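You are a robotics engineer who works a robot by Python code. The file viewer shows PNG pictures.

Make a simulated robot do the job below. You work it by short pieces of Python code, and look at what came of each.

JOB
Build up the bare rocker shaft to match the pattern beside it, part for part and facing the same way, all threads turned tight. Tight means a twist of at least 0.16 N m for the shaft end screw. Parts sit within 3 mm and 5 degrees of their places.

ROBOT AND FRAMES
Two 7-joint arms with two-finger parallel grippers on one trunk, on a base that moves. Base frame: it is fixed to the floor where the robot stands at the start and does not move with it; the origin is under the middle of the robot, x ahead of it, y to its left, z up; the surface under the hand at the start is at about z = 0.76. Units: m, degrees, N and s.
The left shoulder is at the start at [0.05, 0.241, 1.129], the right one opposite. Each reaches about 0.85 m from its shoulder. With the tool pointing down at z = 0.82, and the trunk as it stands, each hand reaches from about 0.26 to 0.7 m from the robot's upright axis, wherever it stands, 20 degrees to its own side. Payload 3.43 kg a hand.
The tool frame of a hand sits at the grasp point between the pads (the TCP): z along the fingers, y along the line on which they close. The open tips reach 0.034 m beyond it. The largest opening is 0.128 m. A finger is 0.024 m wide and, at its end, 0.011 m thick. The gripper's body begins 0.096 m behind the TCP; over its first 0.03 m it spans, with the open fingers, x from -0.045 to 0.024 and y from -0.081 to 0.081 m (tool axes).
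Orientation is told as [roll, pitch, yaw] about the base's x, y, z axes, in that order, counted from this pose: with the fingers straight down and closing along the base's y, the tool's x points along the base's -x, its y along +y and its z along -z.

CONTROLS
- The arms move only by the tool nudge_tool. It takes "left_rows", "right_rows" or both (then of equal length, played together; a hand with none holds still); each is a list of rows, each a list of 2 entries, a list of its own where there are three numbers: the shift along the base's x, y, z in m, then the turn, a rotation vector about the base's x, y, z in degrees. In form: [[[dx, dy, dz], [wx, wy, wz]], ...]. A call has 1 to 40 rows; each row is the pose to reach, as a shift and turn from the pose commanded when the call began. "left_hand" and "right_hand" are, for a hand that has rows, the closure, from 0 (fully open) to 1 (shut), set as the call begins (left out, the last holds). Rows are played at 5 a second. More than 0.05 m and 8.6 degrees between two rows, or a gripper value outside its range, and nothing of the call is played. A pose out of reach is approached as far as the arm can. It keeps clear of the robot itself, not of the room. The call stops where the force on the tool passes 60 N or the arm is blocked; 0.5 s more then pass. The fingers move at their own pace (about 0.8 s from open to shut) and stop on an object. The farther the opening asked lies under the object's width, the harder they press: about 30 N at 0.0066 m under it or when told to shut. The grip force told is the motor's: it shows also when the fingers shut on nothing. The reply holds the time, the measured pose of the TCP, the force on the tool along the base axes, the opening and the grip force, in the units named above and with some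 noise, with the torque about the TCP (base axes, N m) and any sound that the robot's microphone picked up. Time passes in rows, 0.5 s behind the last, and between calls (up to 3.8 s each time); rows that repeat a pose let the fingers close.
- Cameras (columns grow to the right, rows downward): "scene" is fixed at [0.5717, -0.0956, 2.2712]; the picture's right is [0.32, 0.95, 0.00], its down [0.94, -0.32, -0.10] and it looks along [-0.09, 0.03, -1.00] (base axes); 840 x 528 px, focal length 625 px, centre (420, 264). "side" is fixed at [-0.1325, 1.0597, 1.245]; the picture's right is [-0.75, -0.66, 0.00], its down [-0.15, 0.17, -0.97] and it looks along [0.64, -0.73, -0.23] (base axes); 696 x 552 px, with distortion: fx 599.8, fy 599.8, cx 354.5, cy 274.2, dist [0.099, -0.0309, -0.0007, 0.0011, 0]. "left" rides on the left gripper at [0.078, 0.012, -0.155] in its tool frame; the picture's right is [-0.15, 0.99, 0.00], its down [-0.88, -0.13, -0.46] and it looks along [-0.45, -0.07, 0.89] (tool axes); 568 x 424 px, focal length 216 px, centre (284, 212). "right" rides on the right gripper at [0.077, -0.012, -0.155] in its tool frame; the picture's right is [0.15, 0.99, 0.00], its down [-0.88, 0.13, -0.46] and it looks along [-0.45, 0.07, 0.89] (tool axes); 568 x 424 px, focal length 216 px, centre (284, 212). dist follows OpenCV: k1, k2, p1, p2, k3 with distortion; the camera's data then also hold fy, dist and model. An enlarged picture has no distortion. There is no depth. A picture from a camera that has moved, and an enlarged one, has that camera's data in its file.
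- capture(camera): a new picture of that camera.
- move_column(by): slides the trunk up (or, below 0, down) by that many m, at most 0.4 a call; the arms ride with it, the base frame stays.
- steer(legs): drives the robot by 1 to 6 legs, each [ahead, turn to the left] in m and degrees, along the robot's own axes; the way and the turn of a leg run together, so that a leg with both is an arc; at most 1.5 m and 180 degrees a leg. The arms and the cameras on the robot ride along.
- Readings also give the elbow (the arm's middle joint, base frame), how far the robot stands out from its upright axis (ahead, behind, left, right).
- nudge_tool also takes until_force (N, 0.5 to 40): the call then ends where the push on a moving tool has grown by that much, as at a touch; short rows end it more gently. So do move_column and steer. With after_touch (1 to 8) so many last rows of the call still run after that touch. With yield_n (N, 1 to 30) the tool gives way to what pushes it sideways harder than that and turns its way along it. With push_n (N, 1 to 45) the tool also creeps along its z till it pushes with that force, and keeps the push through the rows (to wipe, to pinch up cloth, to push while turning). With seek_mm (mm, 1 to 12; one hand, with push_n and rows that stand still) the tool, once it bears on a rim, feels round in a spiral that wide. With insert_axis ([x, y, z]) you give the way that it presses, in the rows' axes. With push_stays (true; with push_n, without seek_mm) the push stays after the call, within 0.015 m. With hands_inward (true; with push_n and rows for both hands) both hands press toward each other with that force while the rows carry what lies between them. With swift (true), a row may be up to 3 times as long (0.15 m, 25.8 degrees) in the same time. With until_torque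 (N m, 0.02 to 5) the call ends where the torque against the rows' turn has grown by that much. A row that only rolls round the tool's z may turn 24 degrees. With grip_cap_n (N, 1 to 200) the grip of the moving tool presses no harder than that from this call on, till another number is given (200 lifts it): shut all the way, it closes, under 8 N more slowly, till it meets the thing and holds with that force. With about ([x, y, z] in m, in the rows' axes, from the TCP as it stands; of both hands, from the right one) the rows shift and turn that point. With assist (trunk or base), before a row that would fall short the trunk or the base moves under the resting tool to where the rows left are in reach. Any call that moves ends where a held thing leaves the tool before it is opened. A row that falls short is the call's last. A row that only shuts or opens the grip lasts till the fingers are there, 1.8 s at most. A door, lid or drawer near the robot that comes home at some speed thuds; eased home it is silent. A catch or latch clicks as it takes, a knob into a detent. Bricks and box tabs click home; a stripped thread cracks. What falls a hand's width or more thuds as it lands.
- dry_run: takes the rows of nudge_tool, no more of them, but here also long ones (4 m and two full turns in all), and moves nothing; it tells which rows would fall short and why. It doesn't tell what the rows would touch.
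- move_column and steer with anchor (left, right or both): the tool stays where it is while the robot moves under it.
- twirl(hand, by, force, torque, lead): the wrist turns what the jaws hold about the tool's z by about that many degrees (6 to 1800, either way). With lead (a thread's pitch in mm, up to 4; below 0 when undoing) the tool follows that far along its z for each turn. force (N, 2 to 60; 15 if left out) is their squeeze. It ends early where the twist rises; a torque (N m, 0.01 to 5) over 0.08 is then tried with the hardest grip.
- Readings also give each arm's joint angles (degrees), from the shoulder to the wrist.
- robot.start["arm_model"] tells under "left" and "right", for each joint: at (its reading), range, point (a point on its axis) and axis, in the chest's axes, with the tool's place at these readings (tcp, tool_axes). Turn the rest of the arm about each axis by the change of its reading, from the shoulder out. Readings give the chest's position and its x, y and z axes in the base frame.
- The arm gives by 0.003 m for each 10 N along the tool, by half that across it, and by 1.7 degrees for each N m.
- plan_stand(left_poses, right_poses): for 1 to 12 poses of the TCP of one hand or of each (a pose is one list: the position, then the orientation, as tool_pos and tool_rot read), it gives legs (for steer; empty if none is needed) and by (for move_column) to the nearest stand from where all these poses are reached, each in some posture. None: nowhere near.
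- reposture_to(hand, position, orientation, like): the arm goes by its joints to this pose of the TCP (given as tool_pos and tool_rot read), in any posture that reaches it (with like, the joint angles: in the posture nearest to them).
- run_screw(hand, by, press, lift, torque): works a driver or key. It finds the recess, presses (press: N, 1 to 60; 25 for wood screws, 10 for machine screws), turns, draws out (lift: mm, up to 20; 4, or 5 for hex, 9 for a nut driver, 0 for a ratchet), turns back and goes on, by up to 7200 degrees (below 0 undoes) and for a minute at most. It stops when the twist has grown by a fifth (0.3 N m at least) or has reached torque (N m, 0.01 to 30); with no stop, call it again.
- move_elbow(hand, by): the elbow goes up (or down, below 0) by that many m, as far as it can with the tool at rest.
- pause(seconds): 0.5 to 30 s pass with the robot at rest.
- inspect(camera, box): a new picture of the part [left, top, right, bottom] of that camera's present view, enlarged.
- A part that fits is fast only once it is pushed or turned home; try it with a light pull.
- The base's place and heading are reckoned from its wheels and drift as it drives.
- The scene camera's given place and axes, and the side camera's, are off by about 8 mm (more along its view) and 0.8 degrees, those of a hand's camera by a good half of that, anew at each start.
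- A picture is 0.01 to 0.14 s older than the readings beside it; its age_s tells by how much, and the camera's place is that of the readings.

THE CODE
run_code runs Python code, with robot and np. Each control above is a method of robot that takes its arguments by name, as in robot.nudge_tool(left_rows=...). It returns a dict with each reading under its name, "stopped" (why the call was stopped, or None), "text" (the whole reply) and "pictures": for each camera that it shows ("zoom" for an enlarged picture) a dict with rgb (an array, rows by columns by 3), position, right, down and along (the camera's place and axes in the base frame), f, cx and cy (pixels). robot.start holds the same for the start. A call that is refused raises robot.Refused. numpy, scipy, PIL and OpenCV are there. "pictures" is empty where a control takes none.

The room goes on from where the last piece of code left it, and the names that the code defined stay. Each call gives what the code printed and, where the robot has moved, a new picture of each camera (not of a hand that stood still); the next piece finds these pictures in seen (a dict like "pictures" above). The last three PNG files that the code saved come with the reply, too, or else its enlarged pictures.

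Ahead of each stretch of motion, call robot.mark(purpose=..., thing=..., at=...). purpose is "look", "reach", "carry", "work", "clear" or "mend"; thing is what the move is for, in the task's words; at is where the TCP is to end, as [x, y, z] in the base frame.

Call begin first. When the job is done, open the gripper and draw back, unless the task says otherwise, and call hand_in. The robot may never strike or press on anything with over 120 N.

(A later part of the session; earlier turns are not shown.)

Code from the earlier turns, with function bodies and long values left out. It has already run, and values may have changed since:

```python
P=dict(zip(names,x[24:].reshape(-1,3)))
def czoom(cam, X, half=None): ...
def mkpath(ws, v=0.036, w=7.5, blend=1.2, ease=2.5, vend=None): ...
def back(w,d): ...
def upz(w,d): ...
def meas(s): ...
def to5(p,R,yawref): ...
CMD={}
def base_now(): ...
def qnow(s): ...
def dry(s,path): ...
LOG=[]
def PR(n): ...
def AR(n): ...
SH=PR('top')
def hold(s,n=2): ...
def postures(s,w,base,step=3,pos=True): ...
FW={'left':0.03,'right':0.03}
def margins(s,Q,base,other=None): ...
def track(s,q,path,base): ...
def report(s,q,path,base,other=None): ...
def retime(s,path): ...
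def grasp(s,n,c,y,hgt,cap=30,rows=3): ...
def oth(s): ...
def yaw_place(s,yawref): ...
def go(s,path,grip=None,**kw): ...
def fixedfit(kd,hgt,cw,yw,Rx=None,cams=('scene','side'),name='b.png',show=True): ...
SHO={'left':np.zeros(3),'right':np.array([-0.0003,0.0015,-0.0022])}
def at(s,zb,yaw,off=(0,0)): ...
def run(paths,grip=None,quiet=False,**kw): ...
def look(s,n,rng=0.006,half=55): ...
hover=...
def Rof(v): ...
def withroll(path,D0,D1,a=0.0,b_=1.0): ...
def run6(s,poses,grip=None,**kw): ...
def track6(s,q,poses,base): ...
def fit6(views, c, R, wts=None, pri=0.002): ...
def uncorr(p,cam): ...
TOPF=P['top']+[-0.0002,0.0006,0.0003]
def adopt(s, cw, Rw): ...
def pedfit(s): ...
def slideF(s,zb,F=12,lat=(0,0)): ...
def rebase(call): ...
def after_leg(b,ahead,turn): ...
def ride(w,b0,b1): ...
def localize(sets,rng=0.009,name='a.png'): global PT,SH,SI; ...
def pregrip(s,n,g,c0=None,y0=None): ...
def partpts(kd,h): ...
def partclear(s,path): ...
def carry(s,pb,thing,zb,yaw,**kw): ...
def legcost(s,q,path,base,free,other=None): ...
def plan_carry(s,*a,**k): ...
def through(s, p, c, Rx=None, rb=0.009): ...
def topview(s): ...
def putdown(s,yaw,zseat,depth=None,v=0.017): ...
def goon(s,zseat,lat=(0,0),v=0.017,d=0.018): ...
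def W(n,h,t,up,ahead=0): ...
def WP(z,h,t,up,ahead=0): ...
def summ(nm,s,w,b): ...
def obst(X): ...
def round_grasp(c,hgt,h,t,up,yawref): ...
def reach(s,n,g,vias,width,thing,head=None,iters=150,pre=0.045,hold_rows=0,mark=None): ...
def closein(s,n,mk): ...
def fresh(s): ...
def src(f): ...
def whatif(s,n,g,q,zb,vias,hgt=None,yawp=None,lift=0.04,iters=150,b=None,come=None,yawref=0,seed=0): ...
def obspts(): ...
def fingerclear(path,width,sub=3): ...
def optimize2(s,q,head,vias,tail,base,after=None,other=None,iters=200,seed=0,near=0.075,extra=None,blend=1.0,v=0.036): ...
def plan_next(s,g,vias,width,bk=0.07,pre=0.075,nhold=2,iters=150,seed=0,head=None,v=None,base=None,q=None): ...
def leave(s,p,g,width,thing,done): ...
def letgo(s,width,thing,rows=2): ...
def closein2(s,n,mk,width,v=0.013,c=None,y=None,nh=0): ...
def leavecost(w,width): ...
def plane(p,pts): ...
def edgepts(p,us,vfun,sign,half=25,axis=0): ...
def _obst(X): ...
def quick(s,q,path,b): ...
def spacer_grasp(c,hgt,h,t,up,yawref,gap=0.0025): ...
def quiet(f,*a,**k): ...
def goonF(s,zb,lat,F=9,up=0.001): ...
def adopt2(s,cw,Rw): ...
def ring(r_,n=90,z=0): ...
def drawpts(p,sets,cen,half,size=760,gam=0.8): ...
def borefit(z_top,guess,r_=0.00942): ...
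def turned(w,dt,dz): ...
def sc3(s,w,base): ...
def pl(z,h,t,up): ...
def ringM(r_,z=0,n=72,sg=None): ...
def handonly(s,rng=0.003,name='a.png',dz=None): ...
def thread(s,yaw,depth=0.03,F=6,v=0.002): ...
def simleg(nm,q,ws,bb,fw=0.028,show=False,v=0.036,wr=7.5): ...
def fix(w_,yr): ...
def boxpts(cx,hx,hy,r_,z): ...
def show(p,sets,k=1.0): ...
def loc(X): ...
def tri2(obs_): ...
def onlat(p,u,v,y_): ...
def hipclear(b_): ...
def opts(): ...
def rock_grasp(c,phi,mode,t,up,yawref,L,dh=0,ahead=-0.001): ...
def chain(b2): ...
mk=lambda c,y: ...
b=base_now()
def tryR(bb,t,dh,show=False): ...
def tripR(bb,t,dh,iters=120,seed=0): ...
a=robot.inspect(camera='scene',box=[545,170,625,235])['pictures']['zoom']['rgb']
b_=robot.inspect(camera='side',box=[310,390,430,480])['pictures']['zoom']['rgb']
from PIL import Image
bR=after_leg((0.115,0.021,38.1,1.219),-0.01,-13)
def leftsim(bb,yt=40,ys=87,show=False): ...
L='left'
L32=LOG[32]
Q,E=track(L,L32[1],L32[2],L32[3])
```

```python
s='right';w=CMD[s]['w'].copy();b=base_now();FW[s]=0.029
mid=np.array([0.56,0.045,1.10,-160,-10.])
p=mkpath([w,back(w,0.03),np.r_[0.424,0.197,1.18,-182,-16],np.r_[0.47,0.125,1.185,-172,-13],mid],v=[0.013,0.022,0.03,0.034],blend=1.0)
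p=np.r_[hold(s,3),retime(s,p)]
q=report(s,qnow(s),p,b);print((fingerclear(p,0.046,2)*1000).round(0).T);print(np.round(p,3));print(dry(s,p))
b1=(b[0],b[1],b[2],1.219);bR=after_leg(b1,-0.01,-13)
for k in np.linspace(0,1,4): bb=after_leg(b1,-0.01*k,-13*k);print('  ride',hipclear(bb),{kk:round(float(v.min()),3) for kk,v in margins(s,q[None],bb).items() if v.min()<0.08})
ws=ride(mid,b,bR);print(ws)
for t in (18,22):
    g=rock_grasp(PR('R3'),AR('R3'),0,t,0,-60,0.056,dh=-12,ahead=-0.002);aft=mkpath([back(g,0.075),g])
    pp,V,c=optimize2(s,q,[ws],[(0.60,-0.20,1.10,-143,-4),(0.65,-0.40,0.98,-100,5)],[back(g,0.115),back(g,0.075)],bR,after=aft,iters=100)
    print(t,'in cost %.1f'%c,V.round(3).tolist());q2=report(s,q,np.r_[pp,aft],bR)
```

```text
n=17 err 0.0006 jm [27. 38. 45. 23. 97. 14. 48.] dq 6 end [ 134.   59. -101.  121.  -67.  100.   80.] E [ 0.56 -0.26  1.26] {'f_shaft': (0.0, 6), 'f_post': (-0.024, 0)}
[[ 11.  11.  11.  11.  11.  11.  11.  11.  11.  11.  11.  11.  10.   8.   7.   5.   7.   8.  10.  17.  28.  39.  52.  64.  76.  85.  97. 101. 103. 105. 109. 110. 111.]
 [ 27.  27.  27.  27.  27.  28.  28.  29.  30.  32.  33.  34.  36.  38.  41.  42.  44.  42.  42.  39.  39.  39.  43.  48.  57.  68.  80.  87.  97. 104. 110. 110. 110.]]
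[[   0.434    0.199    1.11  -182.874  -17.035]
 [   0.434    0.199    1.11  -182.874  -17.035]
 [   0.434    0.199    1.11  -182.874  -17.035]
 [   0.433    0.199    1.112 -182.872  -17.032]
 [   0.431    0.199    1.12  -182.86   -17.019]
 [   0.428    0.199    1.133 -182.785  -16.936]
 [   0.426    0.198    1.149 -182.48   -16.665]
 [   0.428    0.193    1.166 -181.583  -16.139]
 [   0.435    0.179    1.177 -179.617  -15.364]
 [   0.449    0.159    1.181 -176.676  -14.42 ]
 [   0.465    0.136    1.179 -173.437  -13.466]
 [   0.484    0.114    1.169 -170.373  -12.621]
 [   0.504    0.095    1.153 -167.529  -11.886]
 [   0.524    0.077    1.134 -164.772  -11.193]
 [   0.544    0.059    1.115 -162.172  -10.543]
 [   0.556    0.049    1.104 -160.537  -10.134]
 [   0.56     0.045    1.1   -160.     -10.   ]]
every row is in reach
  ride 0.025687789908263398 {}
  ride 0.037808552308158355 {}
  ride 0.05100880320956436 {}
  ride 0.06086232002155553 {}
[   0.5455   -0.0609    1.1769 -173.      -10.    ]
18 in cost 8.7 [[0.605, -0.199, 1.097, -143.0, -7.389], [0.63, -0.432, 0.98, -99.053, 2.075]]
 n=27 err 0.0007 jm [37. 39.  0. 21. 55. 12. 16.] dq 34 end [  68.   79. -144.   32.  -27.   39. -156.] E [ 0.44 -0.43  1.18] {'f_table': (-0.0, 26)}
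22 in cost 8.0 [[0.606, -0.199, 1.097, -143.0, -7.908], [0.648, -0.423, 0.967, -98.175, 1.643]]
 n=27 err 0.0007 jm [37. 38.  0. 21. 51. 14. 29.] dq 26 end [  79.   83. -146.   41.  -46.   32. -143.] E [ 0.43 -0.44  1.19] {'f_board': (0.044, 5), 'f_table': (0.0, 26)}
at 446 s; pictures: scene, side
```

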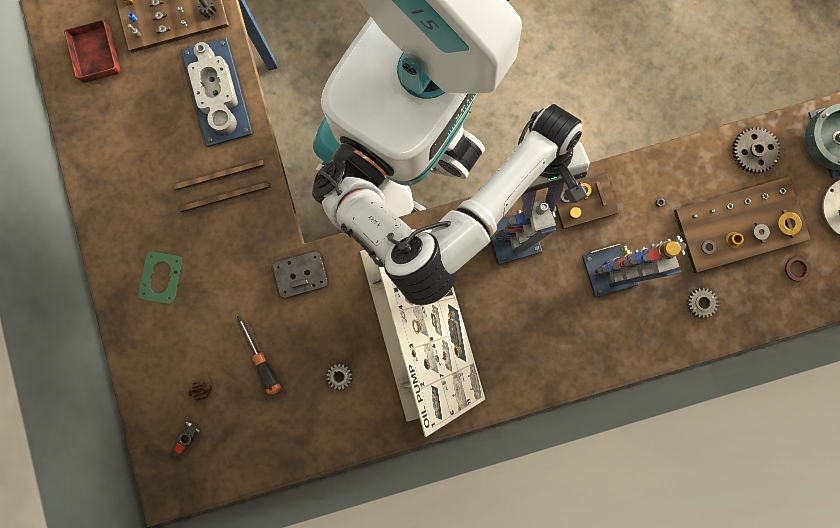

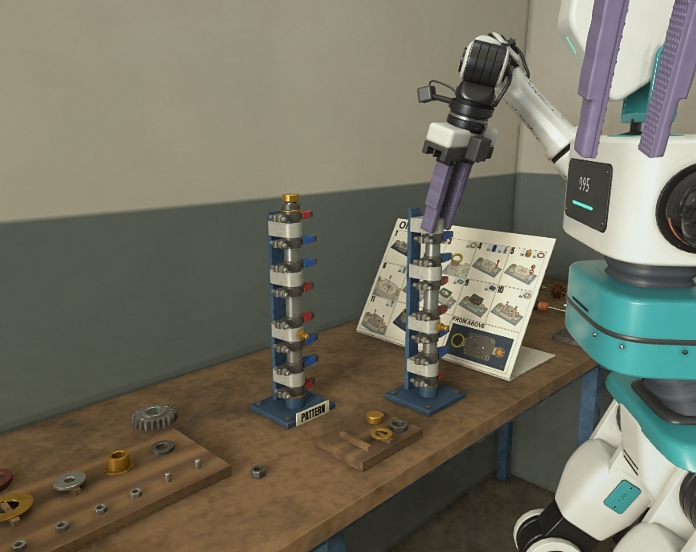

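```python
def trip2(turn,t,dh,z=1.219,iters=80):
    bb=after_leg((b[0],b[1],b[2],z),-0.01,turn);ws=ride(mid,b,bb);FW[s]=0.028
    g=rock_grasp(PR('R3'),AR('R3'),0,t,0,-60,0.056,dh=dh,ahead=-0.002);aft=mkpath([back(g,0.075),g])
    pp,V,c=optimize2(s,q,[ws],[(0.60,-0.22,1.09,-143,-6),(0.64,-0.43,0.97,-98,3)],[back(g,0.115),back(g,0.075)],bb,after=aft,iters=iters)
    print(turn,t,dh,z,'in cost %.1f'%c,V.round(3).tolist());q2=report(s,q,np.r_[pp,aft],bb)
    top=fix(WP(1.142,-92.7+dh,t,0),-100);bot=fix(WP(1.095,-92.7+dh,t,0),-100);sl=mkpath([top,bot])
    pp,V,c=optimize2(s,q2,[g,back(g,0.05)],[(0.63,-0.40,0.98,-83,0),(0.58,-0.15,1.12,-92,-5)],[upz(top,0.035)+np.r_[0.03,-0.04,0,0,0],upz(top,0.02),top],bb,after=sl,iters=iters)
    print('   out cost %.1f'%c,V.round(3).tolist());report(s,q2,np.r_[pp,sl],bb)
for a in ((-17,16,-12),(-17,20,-12),(-17,18,0),(-15,18,-12,1.19)): trip2(*a)
```

```text
-17 16 -12 1.219 in cost 6.8 [[0.603, -0.216, 1.08, -138.136, -3.162], [0.668, -0.434, 0.966, -97.507, 2.08]]
 n=28 err 0.0007 jm [37. 50.  6. 20. 64. 15. 15.] dq 20 end [  62.   71. -135.   22.  -28.   46. -157.] E [ 0.43 -0.43  1.15] {'f_board': (0.042, 5), 'f_table': (-0.001, 27)}
   out cost 9.5 [[0.631, -0.394, 0.97, -83.0, 6.74], [0.57, -0.149, 1.11, -93.642, 2.741]]
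 n=35 err 0.0003 jm [39. 13.  1. 25. 59.  8. 17.] dq 25 end [ 123.   -9. -107.   68.  -47.   99.   16.] E [ 0.45 -0.03  1.38] {'f_shaft': (0.002, 34), 'f_post': (-0.007, 34), 'f_board': (0.042, 18), 'f_table': (0.006, 0), 'a_self': (0.034, 31)}
-17 20 -12 1.219 in cost 7.2 [[0.596, -0.211, 1.09, -143.0, -5.411], [0.638, -0.434, 0.978, -98.0, 3.0]]
 n=27 err 0.0006 jm [37. 46.  0. 22. 57. 15. 25.] dq 21 end [  75.   76. -142.   35.  -42.   37. -147.] E [ 0.42 -0.44  1.18] {'f_table': (-0.0, 26)}
   out cost 11.7 [[0.622, -0.414, 0.988, -86.003, 2.11], [0.585, -0.145, 1.121, -101.818, 1.597]]
 n=35 err 0.0006 jm [42.  9.  0. 31. 59.  2. 28.] dq 23 end [ 120.  -12. -106.   62.  -49.  105.   16.] E [ 0.45 -0.02  1.36] {'f_shaft': (0.001, 34), 'f_post': (-0.006, 34), 'f_table': (0.006, 0), 'a_self': (0.027, 31)}
-17 18 0 1.219 in cost 8.2 [[0.565, -0.21, 1.09, -142.216, -6.364], [0.596, -0.43, 0.978, -93.739, 3.0]]
 n=27 err 0.0007 jm [37. 41.  0. 19. 57. 13.  2.] dq 25 end [  71.   76. -141.   32.  -28.   38. -170.] E [ 0.42 -0.44  1.18] {'f_table': (-0.0, 26)}
   out cost 11.1 [[0.627, -0.333, 1.015, -84.891, 0.209], [0.591, -0.15, 1.112, -91.507, 1.101]]
 n=35 err 0.0003 jm [43. 11.  0. 32. 60.  4.  5.] dq 29 end [ 121.  -11. -103.   67.  -53.  104.    7.] E [ 0.45 -0.02  1.37] {'f_shaft': (0.003, 34), 'f_post': (-0.008, 34), 'f_board': (0.044, 18), 'f_table': (0.006, 0), 'a_self': (0.03, 31)}
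-15 18 -12 1.19 in cost 7.4 [[0.603, -0.214, 1.088, -143.0, -11.248], [0.645, -0.435, 0.972, -97.425, -2.795]]
 n=27 err 0.0006 jm [37. 43.  0. 21. 56. 13. 25.] dq 20 end [  87.   82. -147.   38.  -48.   42. -147.] E [ 0.42 -0.45  1.17] {'f_board': (0.04, 4), 'f_table': (-0.0, 26)}
   out cost 10.6 [[0.636, -0.403, 0.976, -76.506, -14.719], [0.586, -0.129, 1.133, -87.675, -15.204]]
 n=35 err 0.0003 jm [38. 13.  0. 33. 66.  2. 28.] dq 20 end [ 124.   -9. -106.   65.  -45.  105.   16.] E [ 0.45 -0.03  1.36] {'f_shaft': (0.001, 34), 'f_post': (-0.006, 34), 'f_table': (0.006, 0), 'a_self': (0.033, 31)}
at 446 s; pictures: none, as the robot has not moved
```

```python
w=CMD[s]['w'].copy();FW[s]=0.029
p=mkpath([w,back(w,0.03),np.r_[0.424,0.198,1.186,-182,-16],np.r_[0.47,0.125,1.188,-172,-13],mid],v=[0.013,0.022,0.03,0.034],blend=1.0)
p=np.r_[hold(s,3),retime(s,p)]
d_=dry(s,p);print(d_,(fingerclear(p,0.046,2).min(0)*1000).round(1))
if d_.startswith('every'):
    robot.mark(purpose='clear',thing='last pedestal',at=mid[:3].round(4).tolist())
    r=go(s,p,0.046)
    if not r['stopped']:
        gR=rock_grasp(PR('R3'),AR('R3'),0,19,0,-60,0.056,dh=-12,ahead=-0.002)
        robot.mark(purpose='reach',thing='last red rocker arm',at=gR[:3].round(4).tolist())
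        r=rebase(lambda: robot.move_column(by=round(1.212-base_now()[3],3)))
        if not r['stopped']: r=rebase(lambda: robot.steer(legs=[[-0.01,-15]]))
print(base_now(),CMD[s]['w'])
```

```text
every row is in reach [ 9.1 27.4]
t 450.2 stopped: None base [0.1141, 0.0236, 37.9] chest [0.1151, 0.021, 1.1419]
  right [0.5591, 0.0452, 1.0969] [-0.1, 9.9, -160.0] F [-0.4, -0.6, -0.5] M [0.06, -0.02, 0.0] w 0.0462 0.0 q [132.6, 58.9, -99.8, 121.1, -67.2, 100.0, 80.0] E [0.5632, -0.2592, 1.2607]
  extra {"right joints allow a turn about the tool's z of": [90.0, -250.0], 'stops so far': '1, the hardest at 95 N'}
   right miss mm [-0.9 -1.3 -1.2] deg [ 0.03  0.18 -0.11]
t 451.7 stopped: None base [0.1141, 0.0236, 37.9] chest [0.1147, 0.0205, 1.2111]
  left [0.0347, 0.5508, 1.3244] [-0.2, 15.0, 129.8] F [0.5, 0.1, -0.1] M [-0.02, 0.0, 0.02] w 0.0385 0.1 q [18.9, 134.2, -3.1, 79.9, -32.9, 114.6, -91.8] E [-0.1739, 0.3846, 1.4225]
  right [0.5584, 0.0468, 1.1672] [0.0, 9.9, -160.1] F [1.0, -0.4, -0.2] M [0.01, 0.02, 0.01] w 0.0462 0.1 q [133.4, 58.7, -100.6, 121.1, -67.0, 99.6, 80.0] E [0.5653, -0.2585, 1.3296]
  extra {'stops so far': '1, the hardest at 95 N'}
t 453.1 stopped: None base [0.1039, 0.0117, 22.7] chest [0.1052, 0.0141, 1.2103]
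  left [0.1672, 0.5475, 1.3248] [-0.3, 14.9, 114.8] F [-0.7, 0.0, -0.3] M [0.0, -0.04, 0.01] w 0.0385 0.1 q [19.0, 134.2, -3.1, 79.9, -33.0, 114.7, -91.9] E [-0.0784, 0.4413, 1.4208]
  right [0.5415, -0.0743, 1.1674] [0.0, 10.0, -175.1] F [-0.1, 0.5, 0.4] M [-0.01, -0.01, 0.0] w 0.0462 0.1 q [133.4, 58.6, -100.6, 121.0, -67.0, 99.7, 80.0] E [0.4674, -0.3676, 1.3274]
  extra {'stops so far': '1, the hardest at 95 N'}
(0.1052, 0.0141, np.float64(23.129374573328608), 1.2103) [   0.5429   -0.0735    1.1691 -175.1128  -10.    ]
at 453 s; pictures: scene, right, left, side
```

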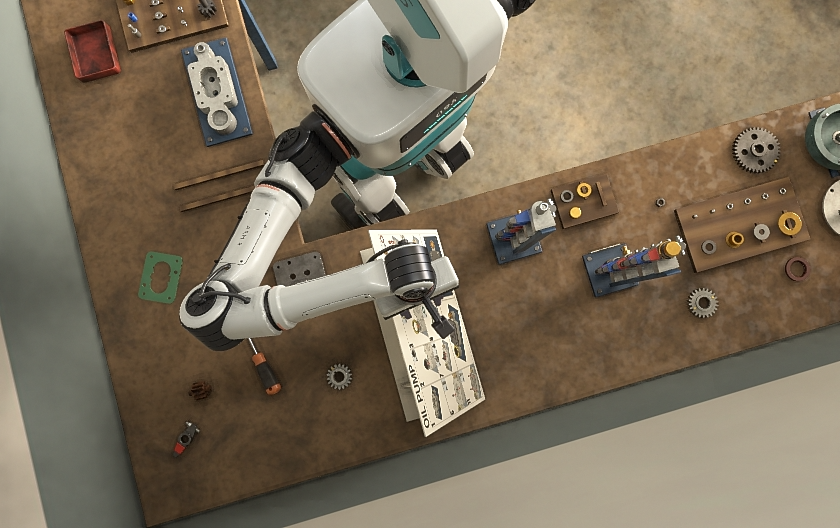

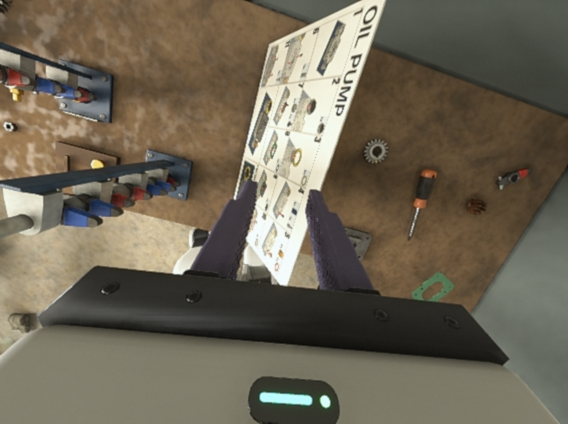

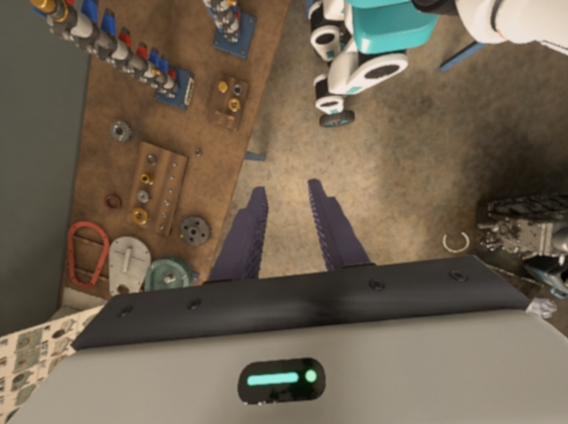

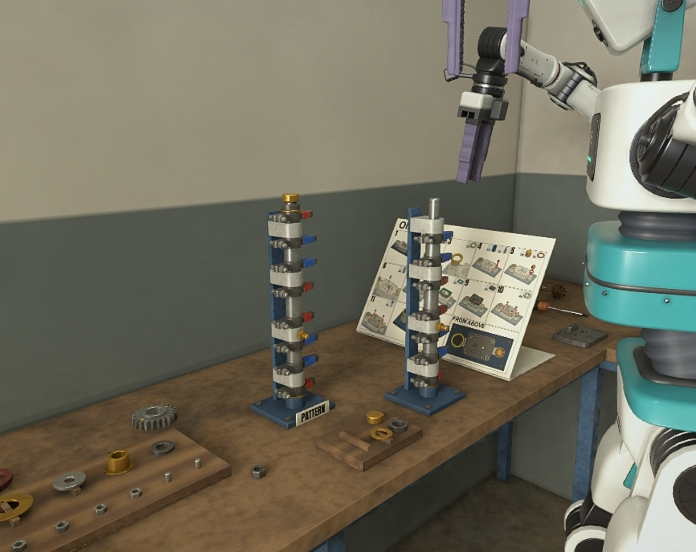

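```python
_=fixedfit('P',0.024,np.r_[TOPF[:2],1.094],-3)
localize({'right':['R3','boltA','boltB','boltC','boltD','pboltA','pboltB','pboltD'],'left':['W1','col','scr']})
print(SH,PR('R3'),AR('R3'))
```

```text
fixed cams: shift mm [ 0.3 -0.2  0. ] yaw -2.8 score 0.56  part - shaft top mm [  0.1   0.4 -34.2]
  r R3 [-1.8 -1.7] yaw -1.4 0.71;  r boltA [ 3.5 -1.2] yaw +0.0 0.73;  r boltB [ 5.8 -3.5] yaw +0.0 0.40;  r boltC [ 3.7 -2.2] yaw +0.0 0.69;  r boltD [ 3.4 -2.3] yaw +0.0 0.50;  r pboltA [ 3.9 -2.1] yaw +0.0 0.66;  r pboltB [ 5.  -1.6] yaw +0.0 0.58;  r pboltD [ 3.8 -3. ] yaw +0.0 0.54;  l W1 [-0.3 -1.2] yaw +0.0 0.87;  l col [-0.1 -1.5] yaw +0.0 0.74;  l scr [-0.1 -1.9] yaw +0.0 0.79;
 T [-2.1 -4.2] -0.08 deg resid [[-0.6, 0.9], [0.7, 0.3], [2.6, -1.9], [0.5, -0.2], [0.6, -0.3], [0.2, 0.2], [0.8, 0.7], [0.1, -0.3], [-4.2, 0.3], [-3.8, -0.1], [-3.8, -0.2]]
[0.4488 0.1994 1.1297] [ 0.6513 -0.6872  0.7782] -51.13653733528372
at 453 s; pictures: b.png, a.png
```

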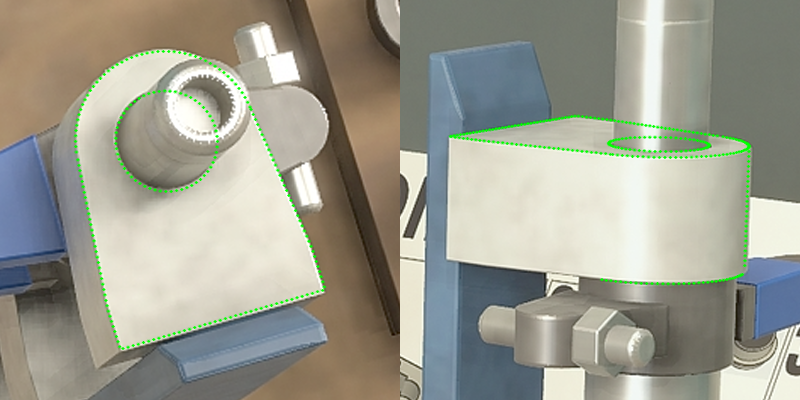

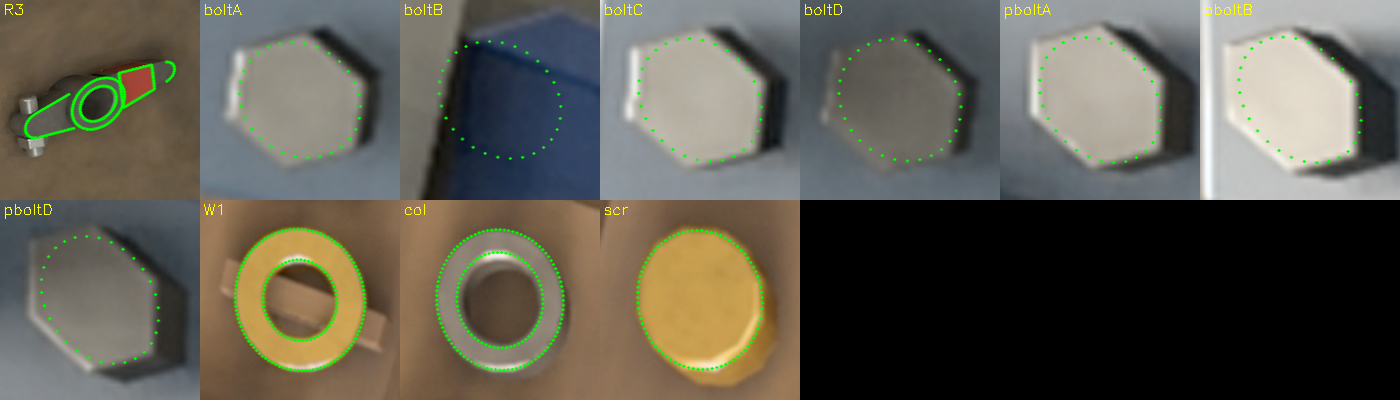

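```python
b=base_now();w=CMD[s]['w'].copy();FW[s]=0.028;q=qnow(s)
T_=19
mk=lambda c,y: rock_grasp(c,y,0,T_,0,-60,0.056,dh=-12,ahead=-0.002)
g=mk(PR('R3'),AR('R3'));aft=mkpath([back(g,0.075),g])
pp,V,c=optimize2(s,q,[w],[(0.60,-0.22,1.09,-143,-6),(0.64,-0.43,0.97,-98,3)],[back(g,0.115),back(g,0.075)],b,after=aft,iters=120)
pp=retime(s,pp);print('in cost %.1f'%c,V.round(3).tolist());q2=report(s,q,np.r_[pp,aft],b)
Q,E=track(s,q,np.r_[pp,aft],b);print(np.c_[np.r_[pp,aft].round(3),Q.round(0)])
print(dry(s,np.r_[pp,aft]))
top=fix(WP(1.142,-92.7-12,T_,0),-100);bot=fix(WP(1.095,-92.7-12,T_,0),-100)
print(dry(s,np.r_[pp[::2],aft[-1:],back(g,0.05)[None],np.array([[0.63,-0.40,0.98,-83,0],[0.58,-0.15,1.12,-92,-5]]),(upz(top,0.035)+np.r_[0.03,-0.04,0,0,0])[None],top[None],bot[None]]))
```

```text
in cost 7.6 [[0.602, -0.218, 1.08, -143.0, -6.139], [0.642, -0.448, 0.954, -96.702, 4.685]]
 n=27 err 0.0008 jm [37. 43.  0. 22. 56. 14. 23.] dq 23 end [  77.   79. -144.   35.  -40.   38. -149.] E [ 0.42 -0.44  1.18] {'f_board': (0.04, 4), 'f_table': (-0.0, 26)}
[[   0.545   -0.079    1.166 -173.821   -9.845  133.      59.    -101.     121.     -67.     100.      78.   ]
 [   0.552   -0.097    1.155 -169.998   -9.385  132.      64.    -101.     122.     -69.     100.      71.   ]
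 [   0.564   -0.124    1.138 -163.971   -8.66   130.      70.    -102.     122.     -72.     100.      60.   ]
 [   0.575   -0.152    1.121 -157.641   -7.897  129.      76.    -103.     122.     -75.     100.      47.   ]
 [   0.587   -0.181    1.103 -151.316   -7.106  127.      81.    -104.     120.     -78.     100.      34.   ]
 [   0.597   -0.21     1.086 -145.019   -6.194  126.      85.    -106.     118.     -80.     100.      22.   ]
 [   0.605   -0.24     1.069 -138.775   -5.043  124.      89.    -107.     115.     -82.     101.       9.   ]
 [   0.611   -0.27     1.052 -132.576   -3.687  123.      92.    -108.     112.     -85.     101.      -3.   ]
 [   0.617   -0.301    1.035 -126.394   -2.256  122.      94.    -109.     108.     -87.     101.     -15.   ]
 [   0.622   -0.331    1.018 -120.214   -0.812  121.      96.    -110.     105.     -90.     100.     -27.   ]
 [   0.627   -0.362    1.001 -114.036    0.634  120.      97.    -112.     101.     -92.      99.     -39.   ]
 [   0.632   -0.393    0.985 -107.862    2.093  118.      98.    -113.      96.     -95.      97.     -50.   ]
 [   0.637   -0.424    0.969 -101.726    3.648  117.      98.    -114.      92.     -97.      95.     -61.   ]
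 [   0.64    -0.456    0.955  -95.701    5.487  116.      99.    -115.      88.     -99.      92.     -71.   ]
 [   0.64    -0.49     0.945  -89.818    7.692  115.     100.    -116.      85.    -102.      90.     -82.   ]
 [   0.638   -0.524    0.936  -84.016   10.102  115.     101.    -116.      81.    -104.      87.     -91.   ]
 [   0.636   -0.559    0.928  -78.242   12.558  114.     103.    -117.      78.    -107.      83.    -101.   ]
 [   0.635   -0.592    0.92   -72.593   14.967  113.     104.    -117.      74.    -108.      79.    -110.   ]
 [   0.634   -0.623    0.908  -67.655   17.073  113.     104.    -119.      69.    -108.      73.    -119.   ]
 [   0.635   -0.646    0.89   -64.568   18.39   113.     103.    -124.      64.    -105.      66.    -125.   ]
 [   0.637   -0.657    0.875  -63.442   18.87   113.     101.    -129.      60.    -101.      61.    -128.   ]
 [   0.638   -0.66     0.869  -63.137   19.     113.     100.    -131.      59.     -99.      60.    -129.   ]
 [   0.639   -0.662    0.863  -63.137   19.     113.      99.    -134.      57.     -97.      58.    -129.   ]
 [   0.641   -0.667    0.846  -63.137   19.     113.      95.    -143.      53.     -88.      52.    -131.   ]
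 [   0.645   -0.675    0.822  -63.137   19.      97.      87.    -147.      45.     -65.      42.    -138.   ]
 [   0.648   -0.68     0.805  -63.137   19.      82.      81.    -146.      38.     -46.      38.    -146.   ]
 [   0.649   -0.682    0.799  -63.137   19.      77.      79.    -144.      35.     -40.      38.    -149.   ]]
every row is in reach
every row is in reach
at 453 s; pictures: scene, side
```

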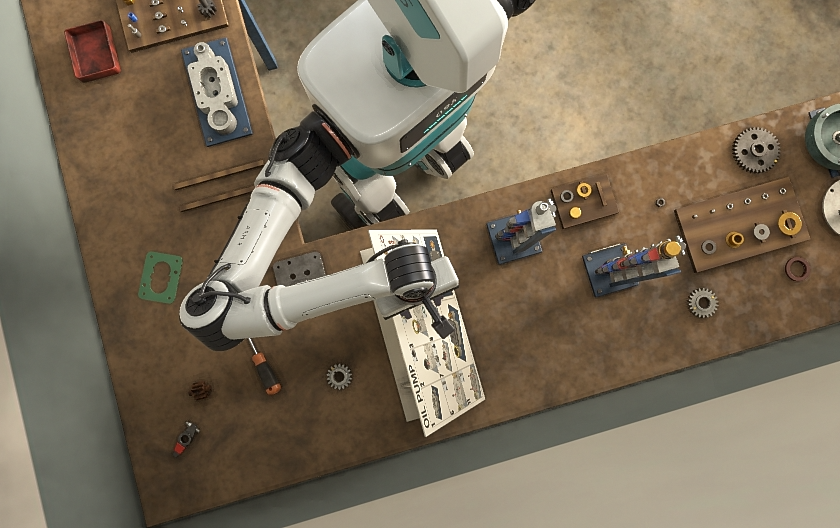

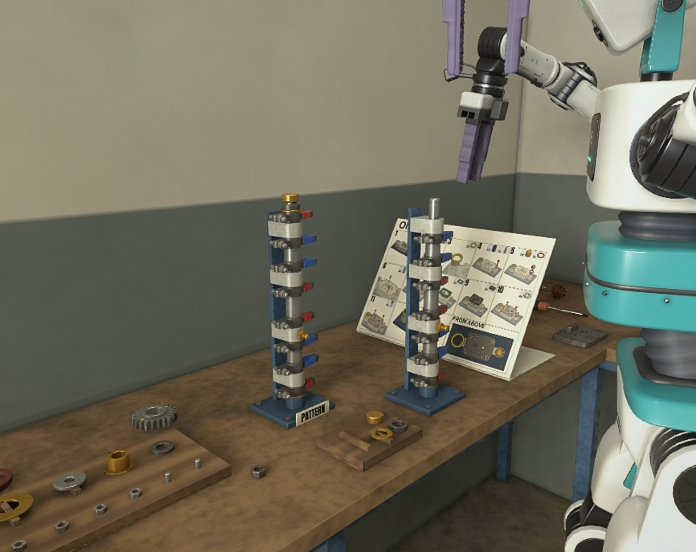

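```python
r=leave(s,pp,g,0.046,'last red rocker arm','')
if r and not r['stopped']: c,y=look(s,'R3',rng=0.008)
```

```text
22 every row is in reach
t 458.5 stopped: None base [0.1038, 0.0116, 22.7] chest [0.105, 0.0149, 1.2089]
  right [0.635, -0.6607, 0.8654] [0.1, -18.8, -63.5] F [0.4, -0.1, -0.5] M [-0.01, 0.02, 0.01] w 0.0462 0.1 q [108.1, 99.4, -129.3, 57.8, -96.2, 57.6, -128.9] E [0.3406, -0.4831, 1.1885]
  extra {"right joints allow a turn about the tool's z of": [300.0, -40.0], 'stops so far': '1, the hardest at 95 N'}
   right miss mm [-0.6 -2.2 -3.3] deg [ 0.13  0.04 -0.3 ]
  R3 seen vs map mm [2.  1.6 0. ] yaw +0.7 score 0.67
at 459 s; pictures: scene, right, side, b.png
```

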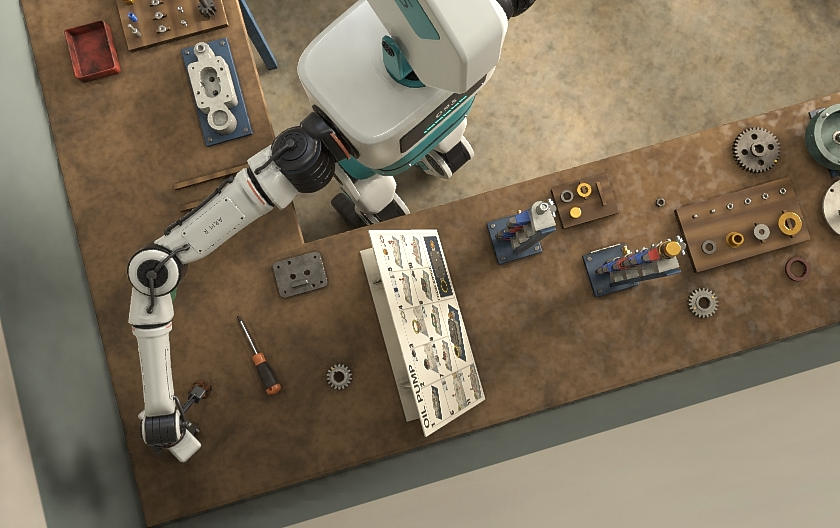

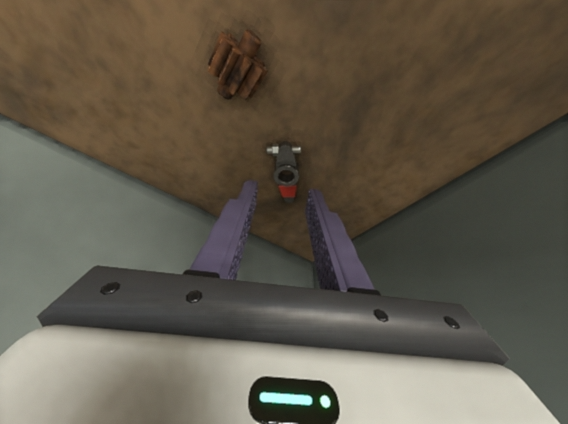

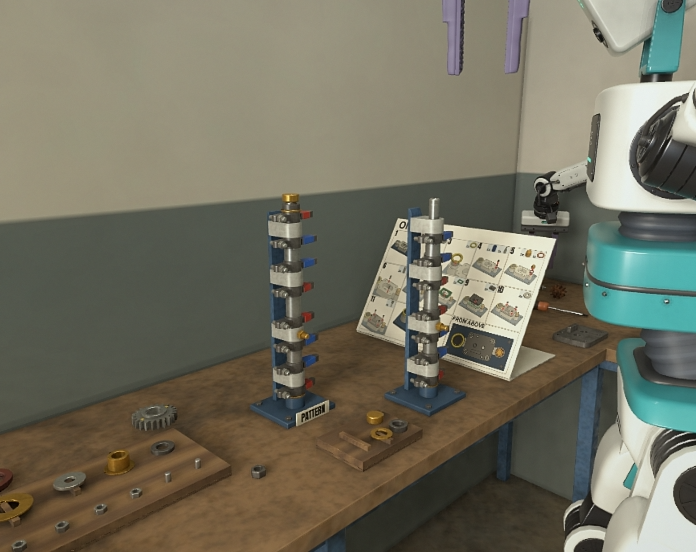

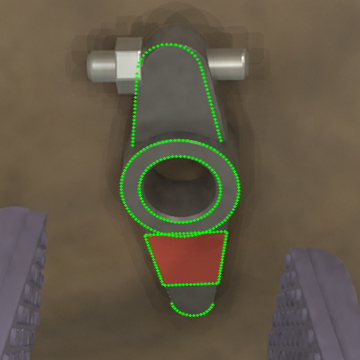

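```python
c_=c.copy();c_[:2]=0.7*c[:2]+0.3*PR('R3')[:2]
res=closein2(s,'R3',mk,0.046,c=c_,y=y,v=0.011)
if res: c,y=res
```

```text
n=10 err 0.0004 jm [62. 49.  0. 33. 69. 58. 22.] dq 11 end [  77.   79. -144.   35.  -40.   38. -150.] E [ 0.42 -0.44  1.18] {'f_table': (-0.0, 8)}
10 rows
t 460.8 stopped: None base [0.1038, 0.0116, 22.7] chest [0.1062, 0.0143, 1.2078]
  right [0.649, -0.6782, 0.8011] [0.1, -19.3, -62.4] F [-0.1, -0.4, 0.6] M [0.02, -0.04, 0.0] w 0.0462 0.1 q [81.0, 81.4, -143.1, 39.0, -48.1, 38.0, -145.7] E [0.4155, -0.4461, 1.178]
  extra {"right joints allow a turn about the tool's z of": [320.0, -20.0], 'stops so far': '1, the hardest at 95 N'}
   right miss mm [0.1 3.7 2.6] deg [-0.3  -0.26  0.05]
 seen vs planned mm [0.5 0.4 0. ] yaw -0.1 score 0.56  hand off (along, closing, up) [-3.1  1.1  2.6] [0.  0.4]
at 461 s; pictures: scene, right, side, a.png
```

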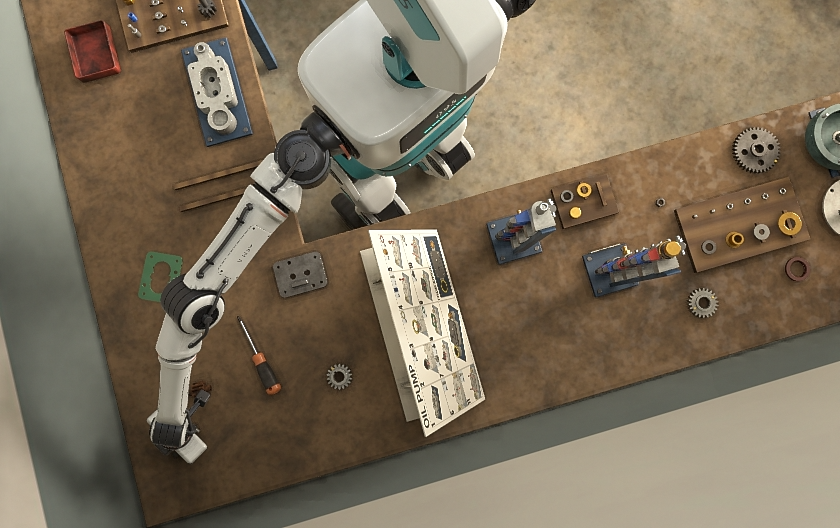

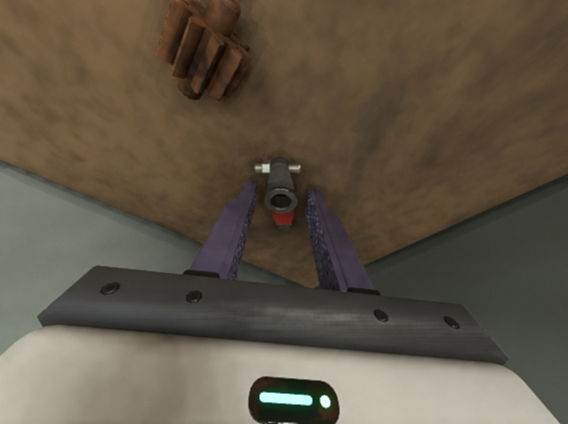

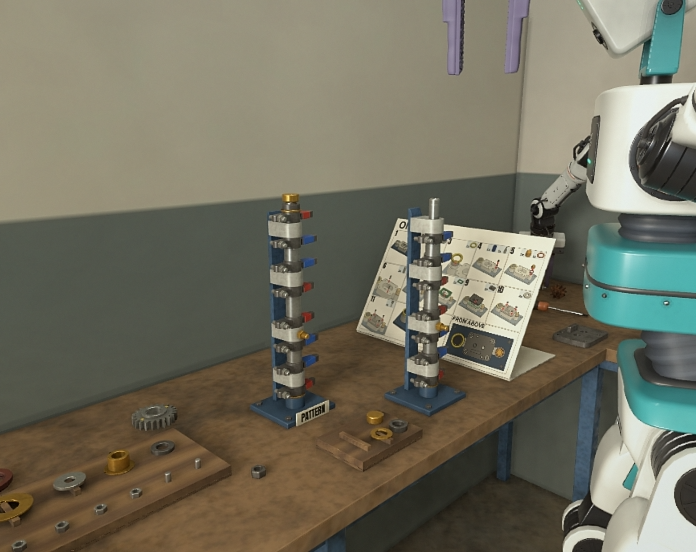

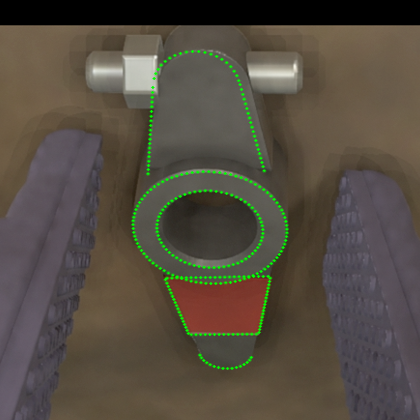

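```python
w=CMD[s]['w'].copy();h=np.radians(w[3]);w1=w+np.r_[0.0022*np.cos(h),0.0022*np.sin(h),-0.0012,0,0]
r=run({s:np.array([w1])},quiet=True)
grasp(s,'R3',c,y,0.018,cap=200,rows=2)
yaw=yaw_place(s,-104);print(yaw)
SHO[s]=np.array([0.0,0.0,-0.001])
pb,bot=plan_carry(s,yaw,1.095,[(0.63,-0.40,0.98,-83,2),(0.58,-0.15,1.125,-92,-3)],iters=120,lift=0.05)
print(np.round(pb,3),bot)
sl=mkpath([at(s,1.14,yaw),bot]);print([(w_,(fingerclear(sl,w_,2).min(0)*1000).round(1)) for w_ in (0.030,0.036,0.042)])
print(dry(s,np.r_[pb,sl]))
```

```text
t 462.2 stopped: None base [0.1039, 0.0116, 22.7] chest [0.1062, 0.0143, 1.2078]
  right [0.6515, -0.681, 0.8007] [0.0, -19.4, -62.3] F [-0.2, -0.4, 0.2] M [0.0, -0.03, -0.02] w 0.0291 29.8 q [77.5, 80.0, -142.0, 36.4, -43.8, 38.4, -148.2] E [0.4222, -0.4429, 1.1766]
  extra {"right joints allow a turn about the tool's z of": [320.0, -20.0], 'stops so far': '1, the hardest at 95 N'}
   right miss mm [-0.5 -0.8 -0.1] deg [ 0.06 -0.01  0.06]
 on closing moved mm [-0.   0.9  0. ] turn 0.3 score 0.49
 cl mm [ 2.  -0.  22.2] tau 19.34 dyaw -12.11
-104.82757845132886
 cost 10.2 [[0.69, -0.386, 1.007, -75.917, -5.458], [0.621, -0.174, 1.122, -86.241, -5.07]]
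 n=33 err 0.0004 jm [39. 12.  2. 36. 66.  3. 28.] dq 19 end [ 125.  -11. -105.   58.  -45.  111.   14.] E [ 0.44 -0.02  1.38] {'f_shaft': (0.017, 32), 'f_post': (0.031, 32), 'f_table': (0.008, 0), 'a_self': (0.032, 32)}
 n=3 err 0.0002 jm [ 45.  12.  40.  57. 117.   6. 156.] dq 3 end [ 122.  -10. -107.   64.  -47.  105.   16.] E [ 0.46 -0.02  1.36] {'f_shaft': (0.003, 2), 'f_post': (-0.008, 2), 'a_self': (0.034, 0)}
 lowest near the shaft 0.000
[[   0.651   -0.678    0.806  -62.497   19.257]
 [   0.652   -0.672    0.824  -62.749   18.791]
 [   0.654   -0.658    0.85   -63.401   17.591]
 [   0.657   -0.634    0.871  -64.485   15.595]
 [   0.661   -0.605    0.889  -65.822   13.132]
 [   0.665   -0.575    0.906  -67.243   10.516]
 [   0.669   -0.543    0.923  -68.678    7.874]
 [   0.673   -0.512    0.939  -70.114    5.229]
 [   0.677   -0.481    0.956  -71.55     2.591]
 [   0.681   -0.45     0.973  -72.987    0.002]
 [   0.683   -0.419    0.989  -74.425   -2.35 ]
 [   0.683   -0.388    1.006  -75.869   -4.097]
 [   0.678   -0.358    1.022  -77.319   -5.004]
 [   0.67    -0.328    1.039  -78.775   -5.277]
 [   0.661   -0.298    1.055  -80.233   -5.288]
 [   0.651   -0.267    1.071  -81.692   -5.236]
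 [   0.641   -0.237    1.088  -83.156   -5.141]
 [   0.631   -0.207    1.103  -84.643   -4.867]
 [   0.62    -0.177    1.117  -86.194   -4.115]
 [   0.607   -0.146    1.129  -87.836   -2.666]
 [   0.593   -0.115    1.139  -89.551   -0.664]
 [   0.579   -0.084    1.148  -91.298    1.577]
 [   0.564   -0.052    1.156  -93.052    3.875]
 [   0.55    -0.021    1.165  -94.806    6.179]
 [   0.536    0.01     1.174  -96.561    8.484]
 [   0.521    0.042    1.183  -98.316   10.787]
 [   0.507    0.073    1.191 -100.062   13.081]
 [   0.492    0.104    1.199 -101.75    15.297]
 [   0.478    0.135    1.205 -103.213   17.219]
 [   0.466    0.164    1.203 -104.208   18.526]
 [   0.457    0.188    1.193 -104.664   19.124]
 [   0.452    0.201    1.184 -104.795   19.296]
 [   0.45     0.205    1.18  -104.828   19.339]] [   0.4502    0.2047    1.1336 -104.8276   19.3395]
[(0.03, array([6. , 8.5])), (0.036, array([9. , 5.9])), (0.042, array([12. ,  3.2]))]
every row is in reach
at 462 s; pictures: scene, right, side, a.png
```

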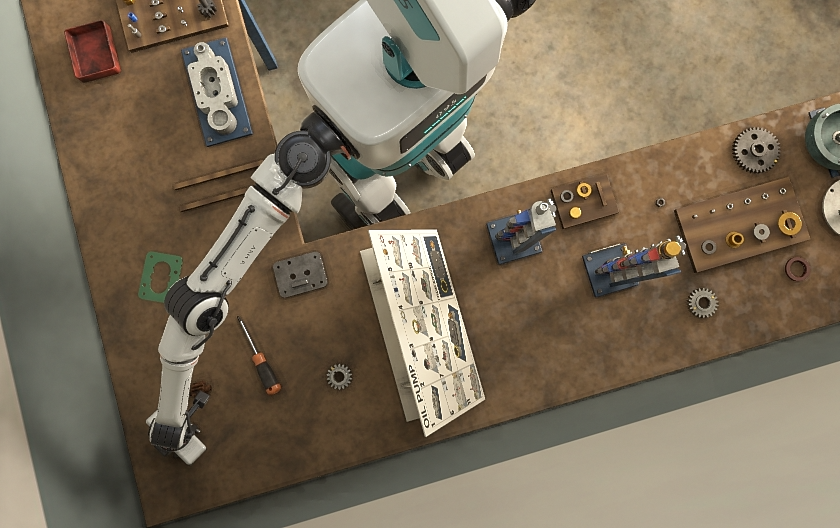

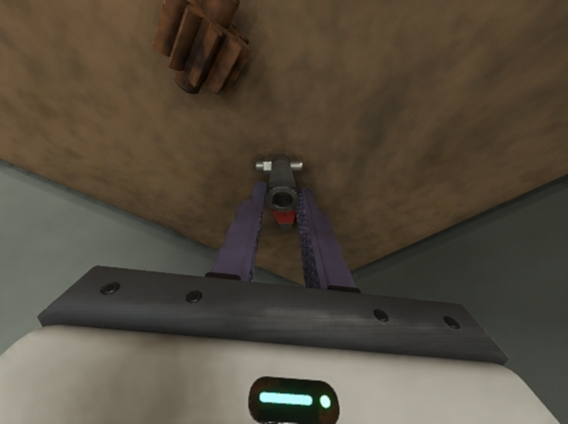

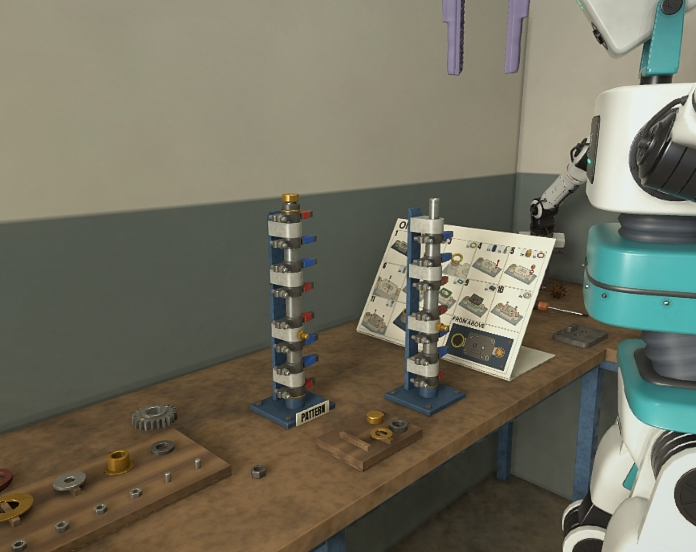

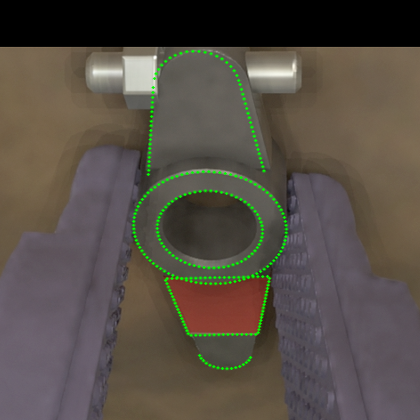

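```python
r=carry(s,pb,'last red rocker arm',1.095,yaw)
if r and not r['stopped']:
    print(hover(s))
```

```text
part clearance {'shaft': (0.012, 32), 'post': (0.036, 32), 'board': (0.058, 17)}
every row is in reach
t 469.9 stopped: None base [0.1039, 0.0116, 22.7] chest [0.1064, 0.0143, 1.2077]
  right [0.449, 0.2024, 1.1796] [-0.1, -19.1, -104.3] F [-0.5, 0.4, -1.9] M [0.0, 0.02, 0.03] w 0.0291 29.5 q [128.1, -11.0, -108.4, 58.9, -41.4, 108.9, 11.7] E [0.4381, -0.0217, 1.3887]
  extra {"right joints allow a turn about the tool's z of": [40.0, -190.0], 'stops so far': '1, the hardest at 95 N'}
   right miss mm [-0.6 -1.9  0.1] deg [ 0.24 -0.03  0.46]
 in hand: shift mm [0.1 0.7 0. ] turn 0.1 score 0.33 lean deg [ 0.01 -0.25]
 fixed cams: shift mm [ 2.8  0.7 -0.9] yaw -93.0 score 0.20  part - shaft top mm [ 2.6 -0.1 29.2]
 arm offset by fixed cams mm [-2.8 -0.7 -0.1]  in-hand yaw (world) -92.2
 arm offset by hand cam mm [-6.2 -3.1 -0.1] score 0.15
(array([-0.0028, -0.0007, -0.0001]), array([-0.0062, -0.0031, -0.0001]))
at 470 s; pictures: scene, right, side, a.png
```

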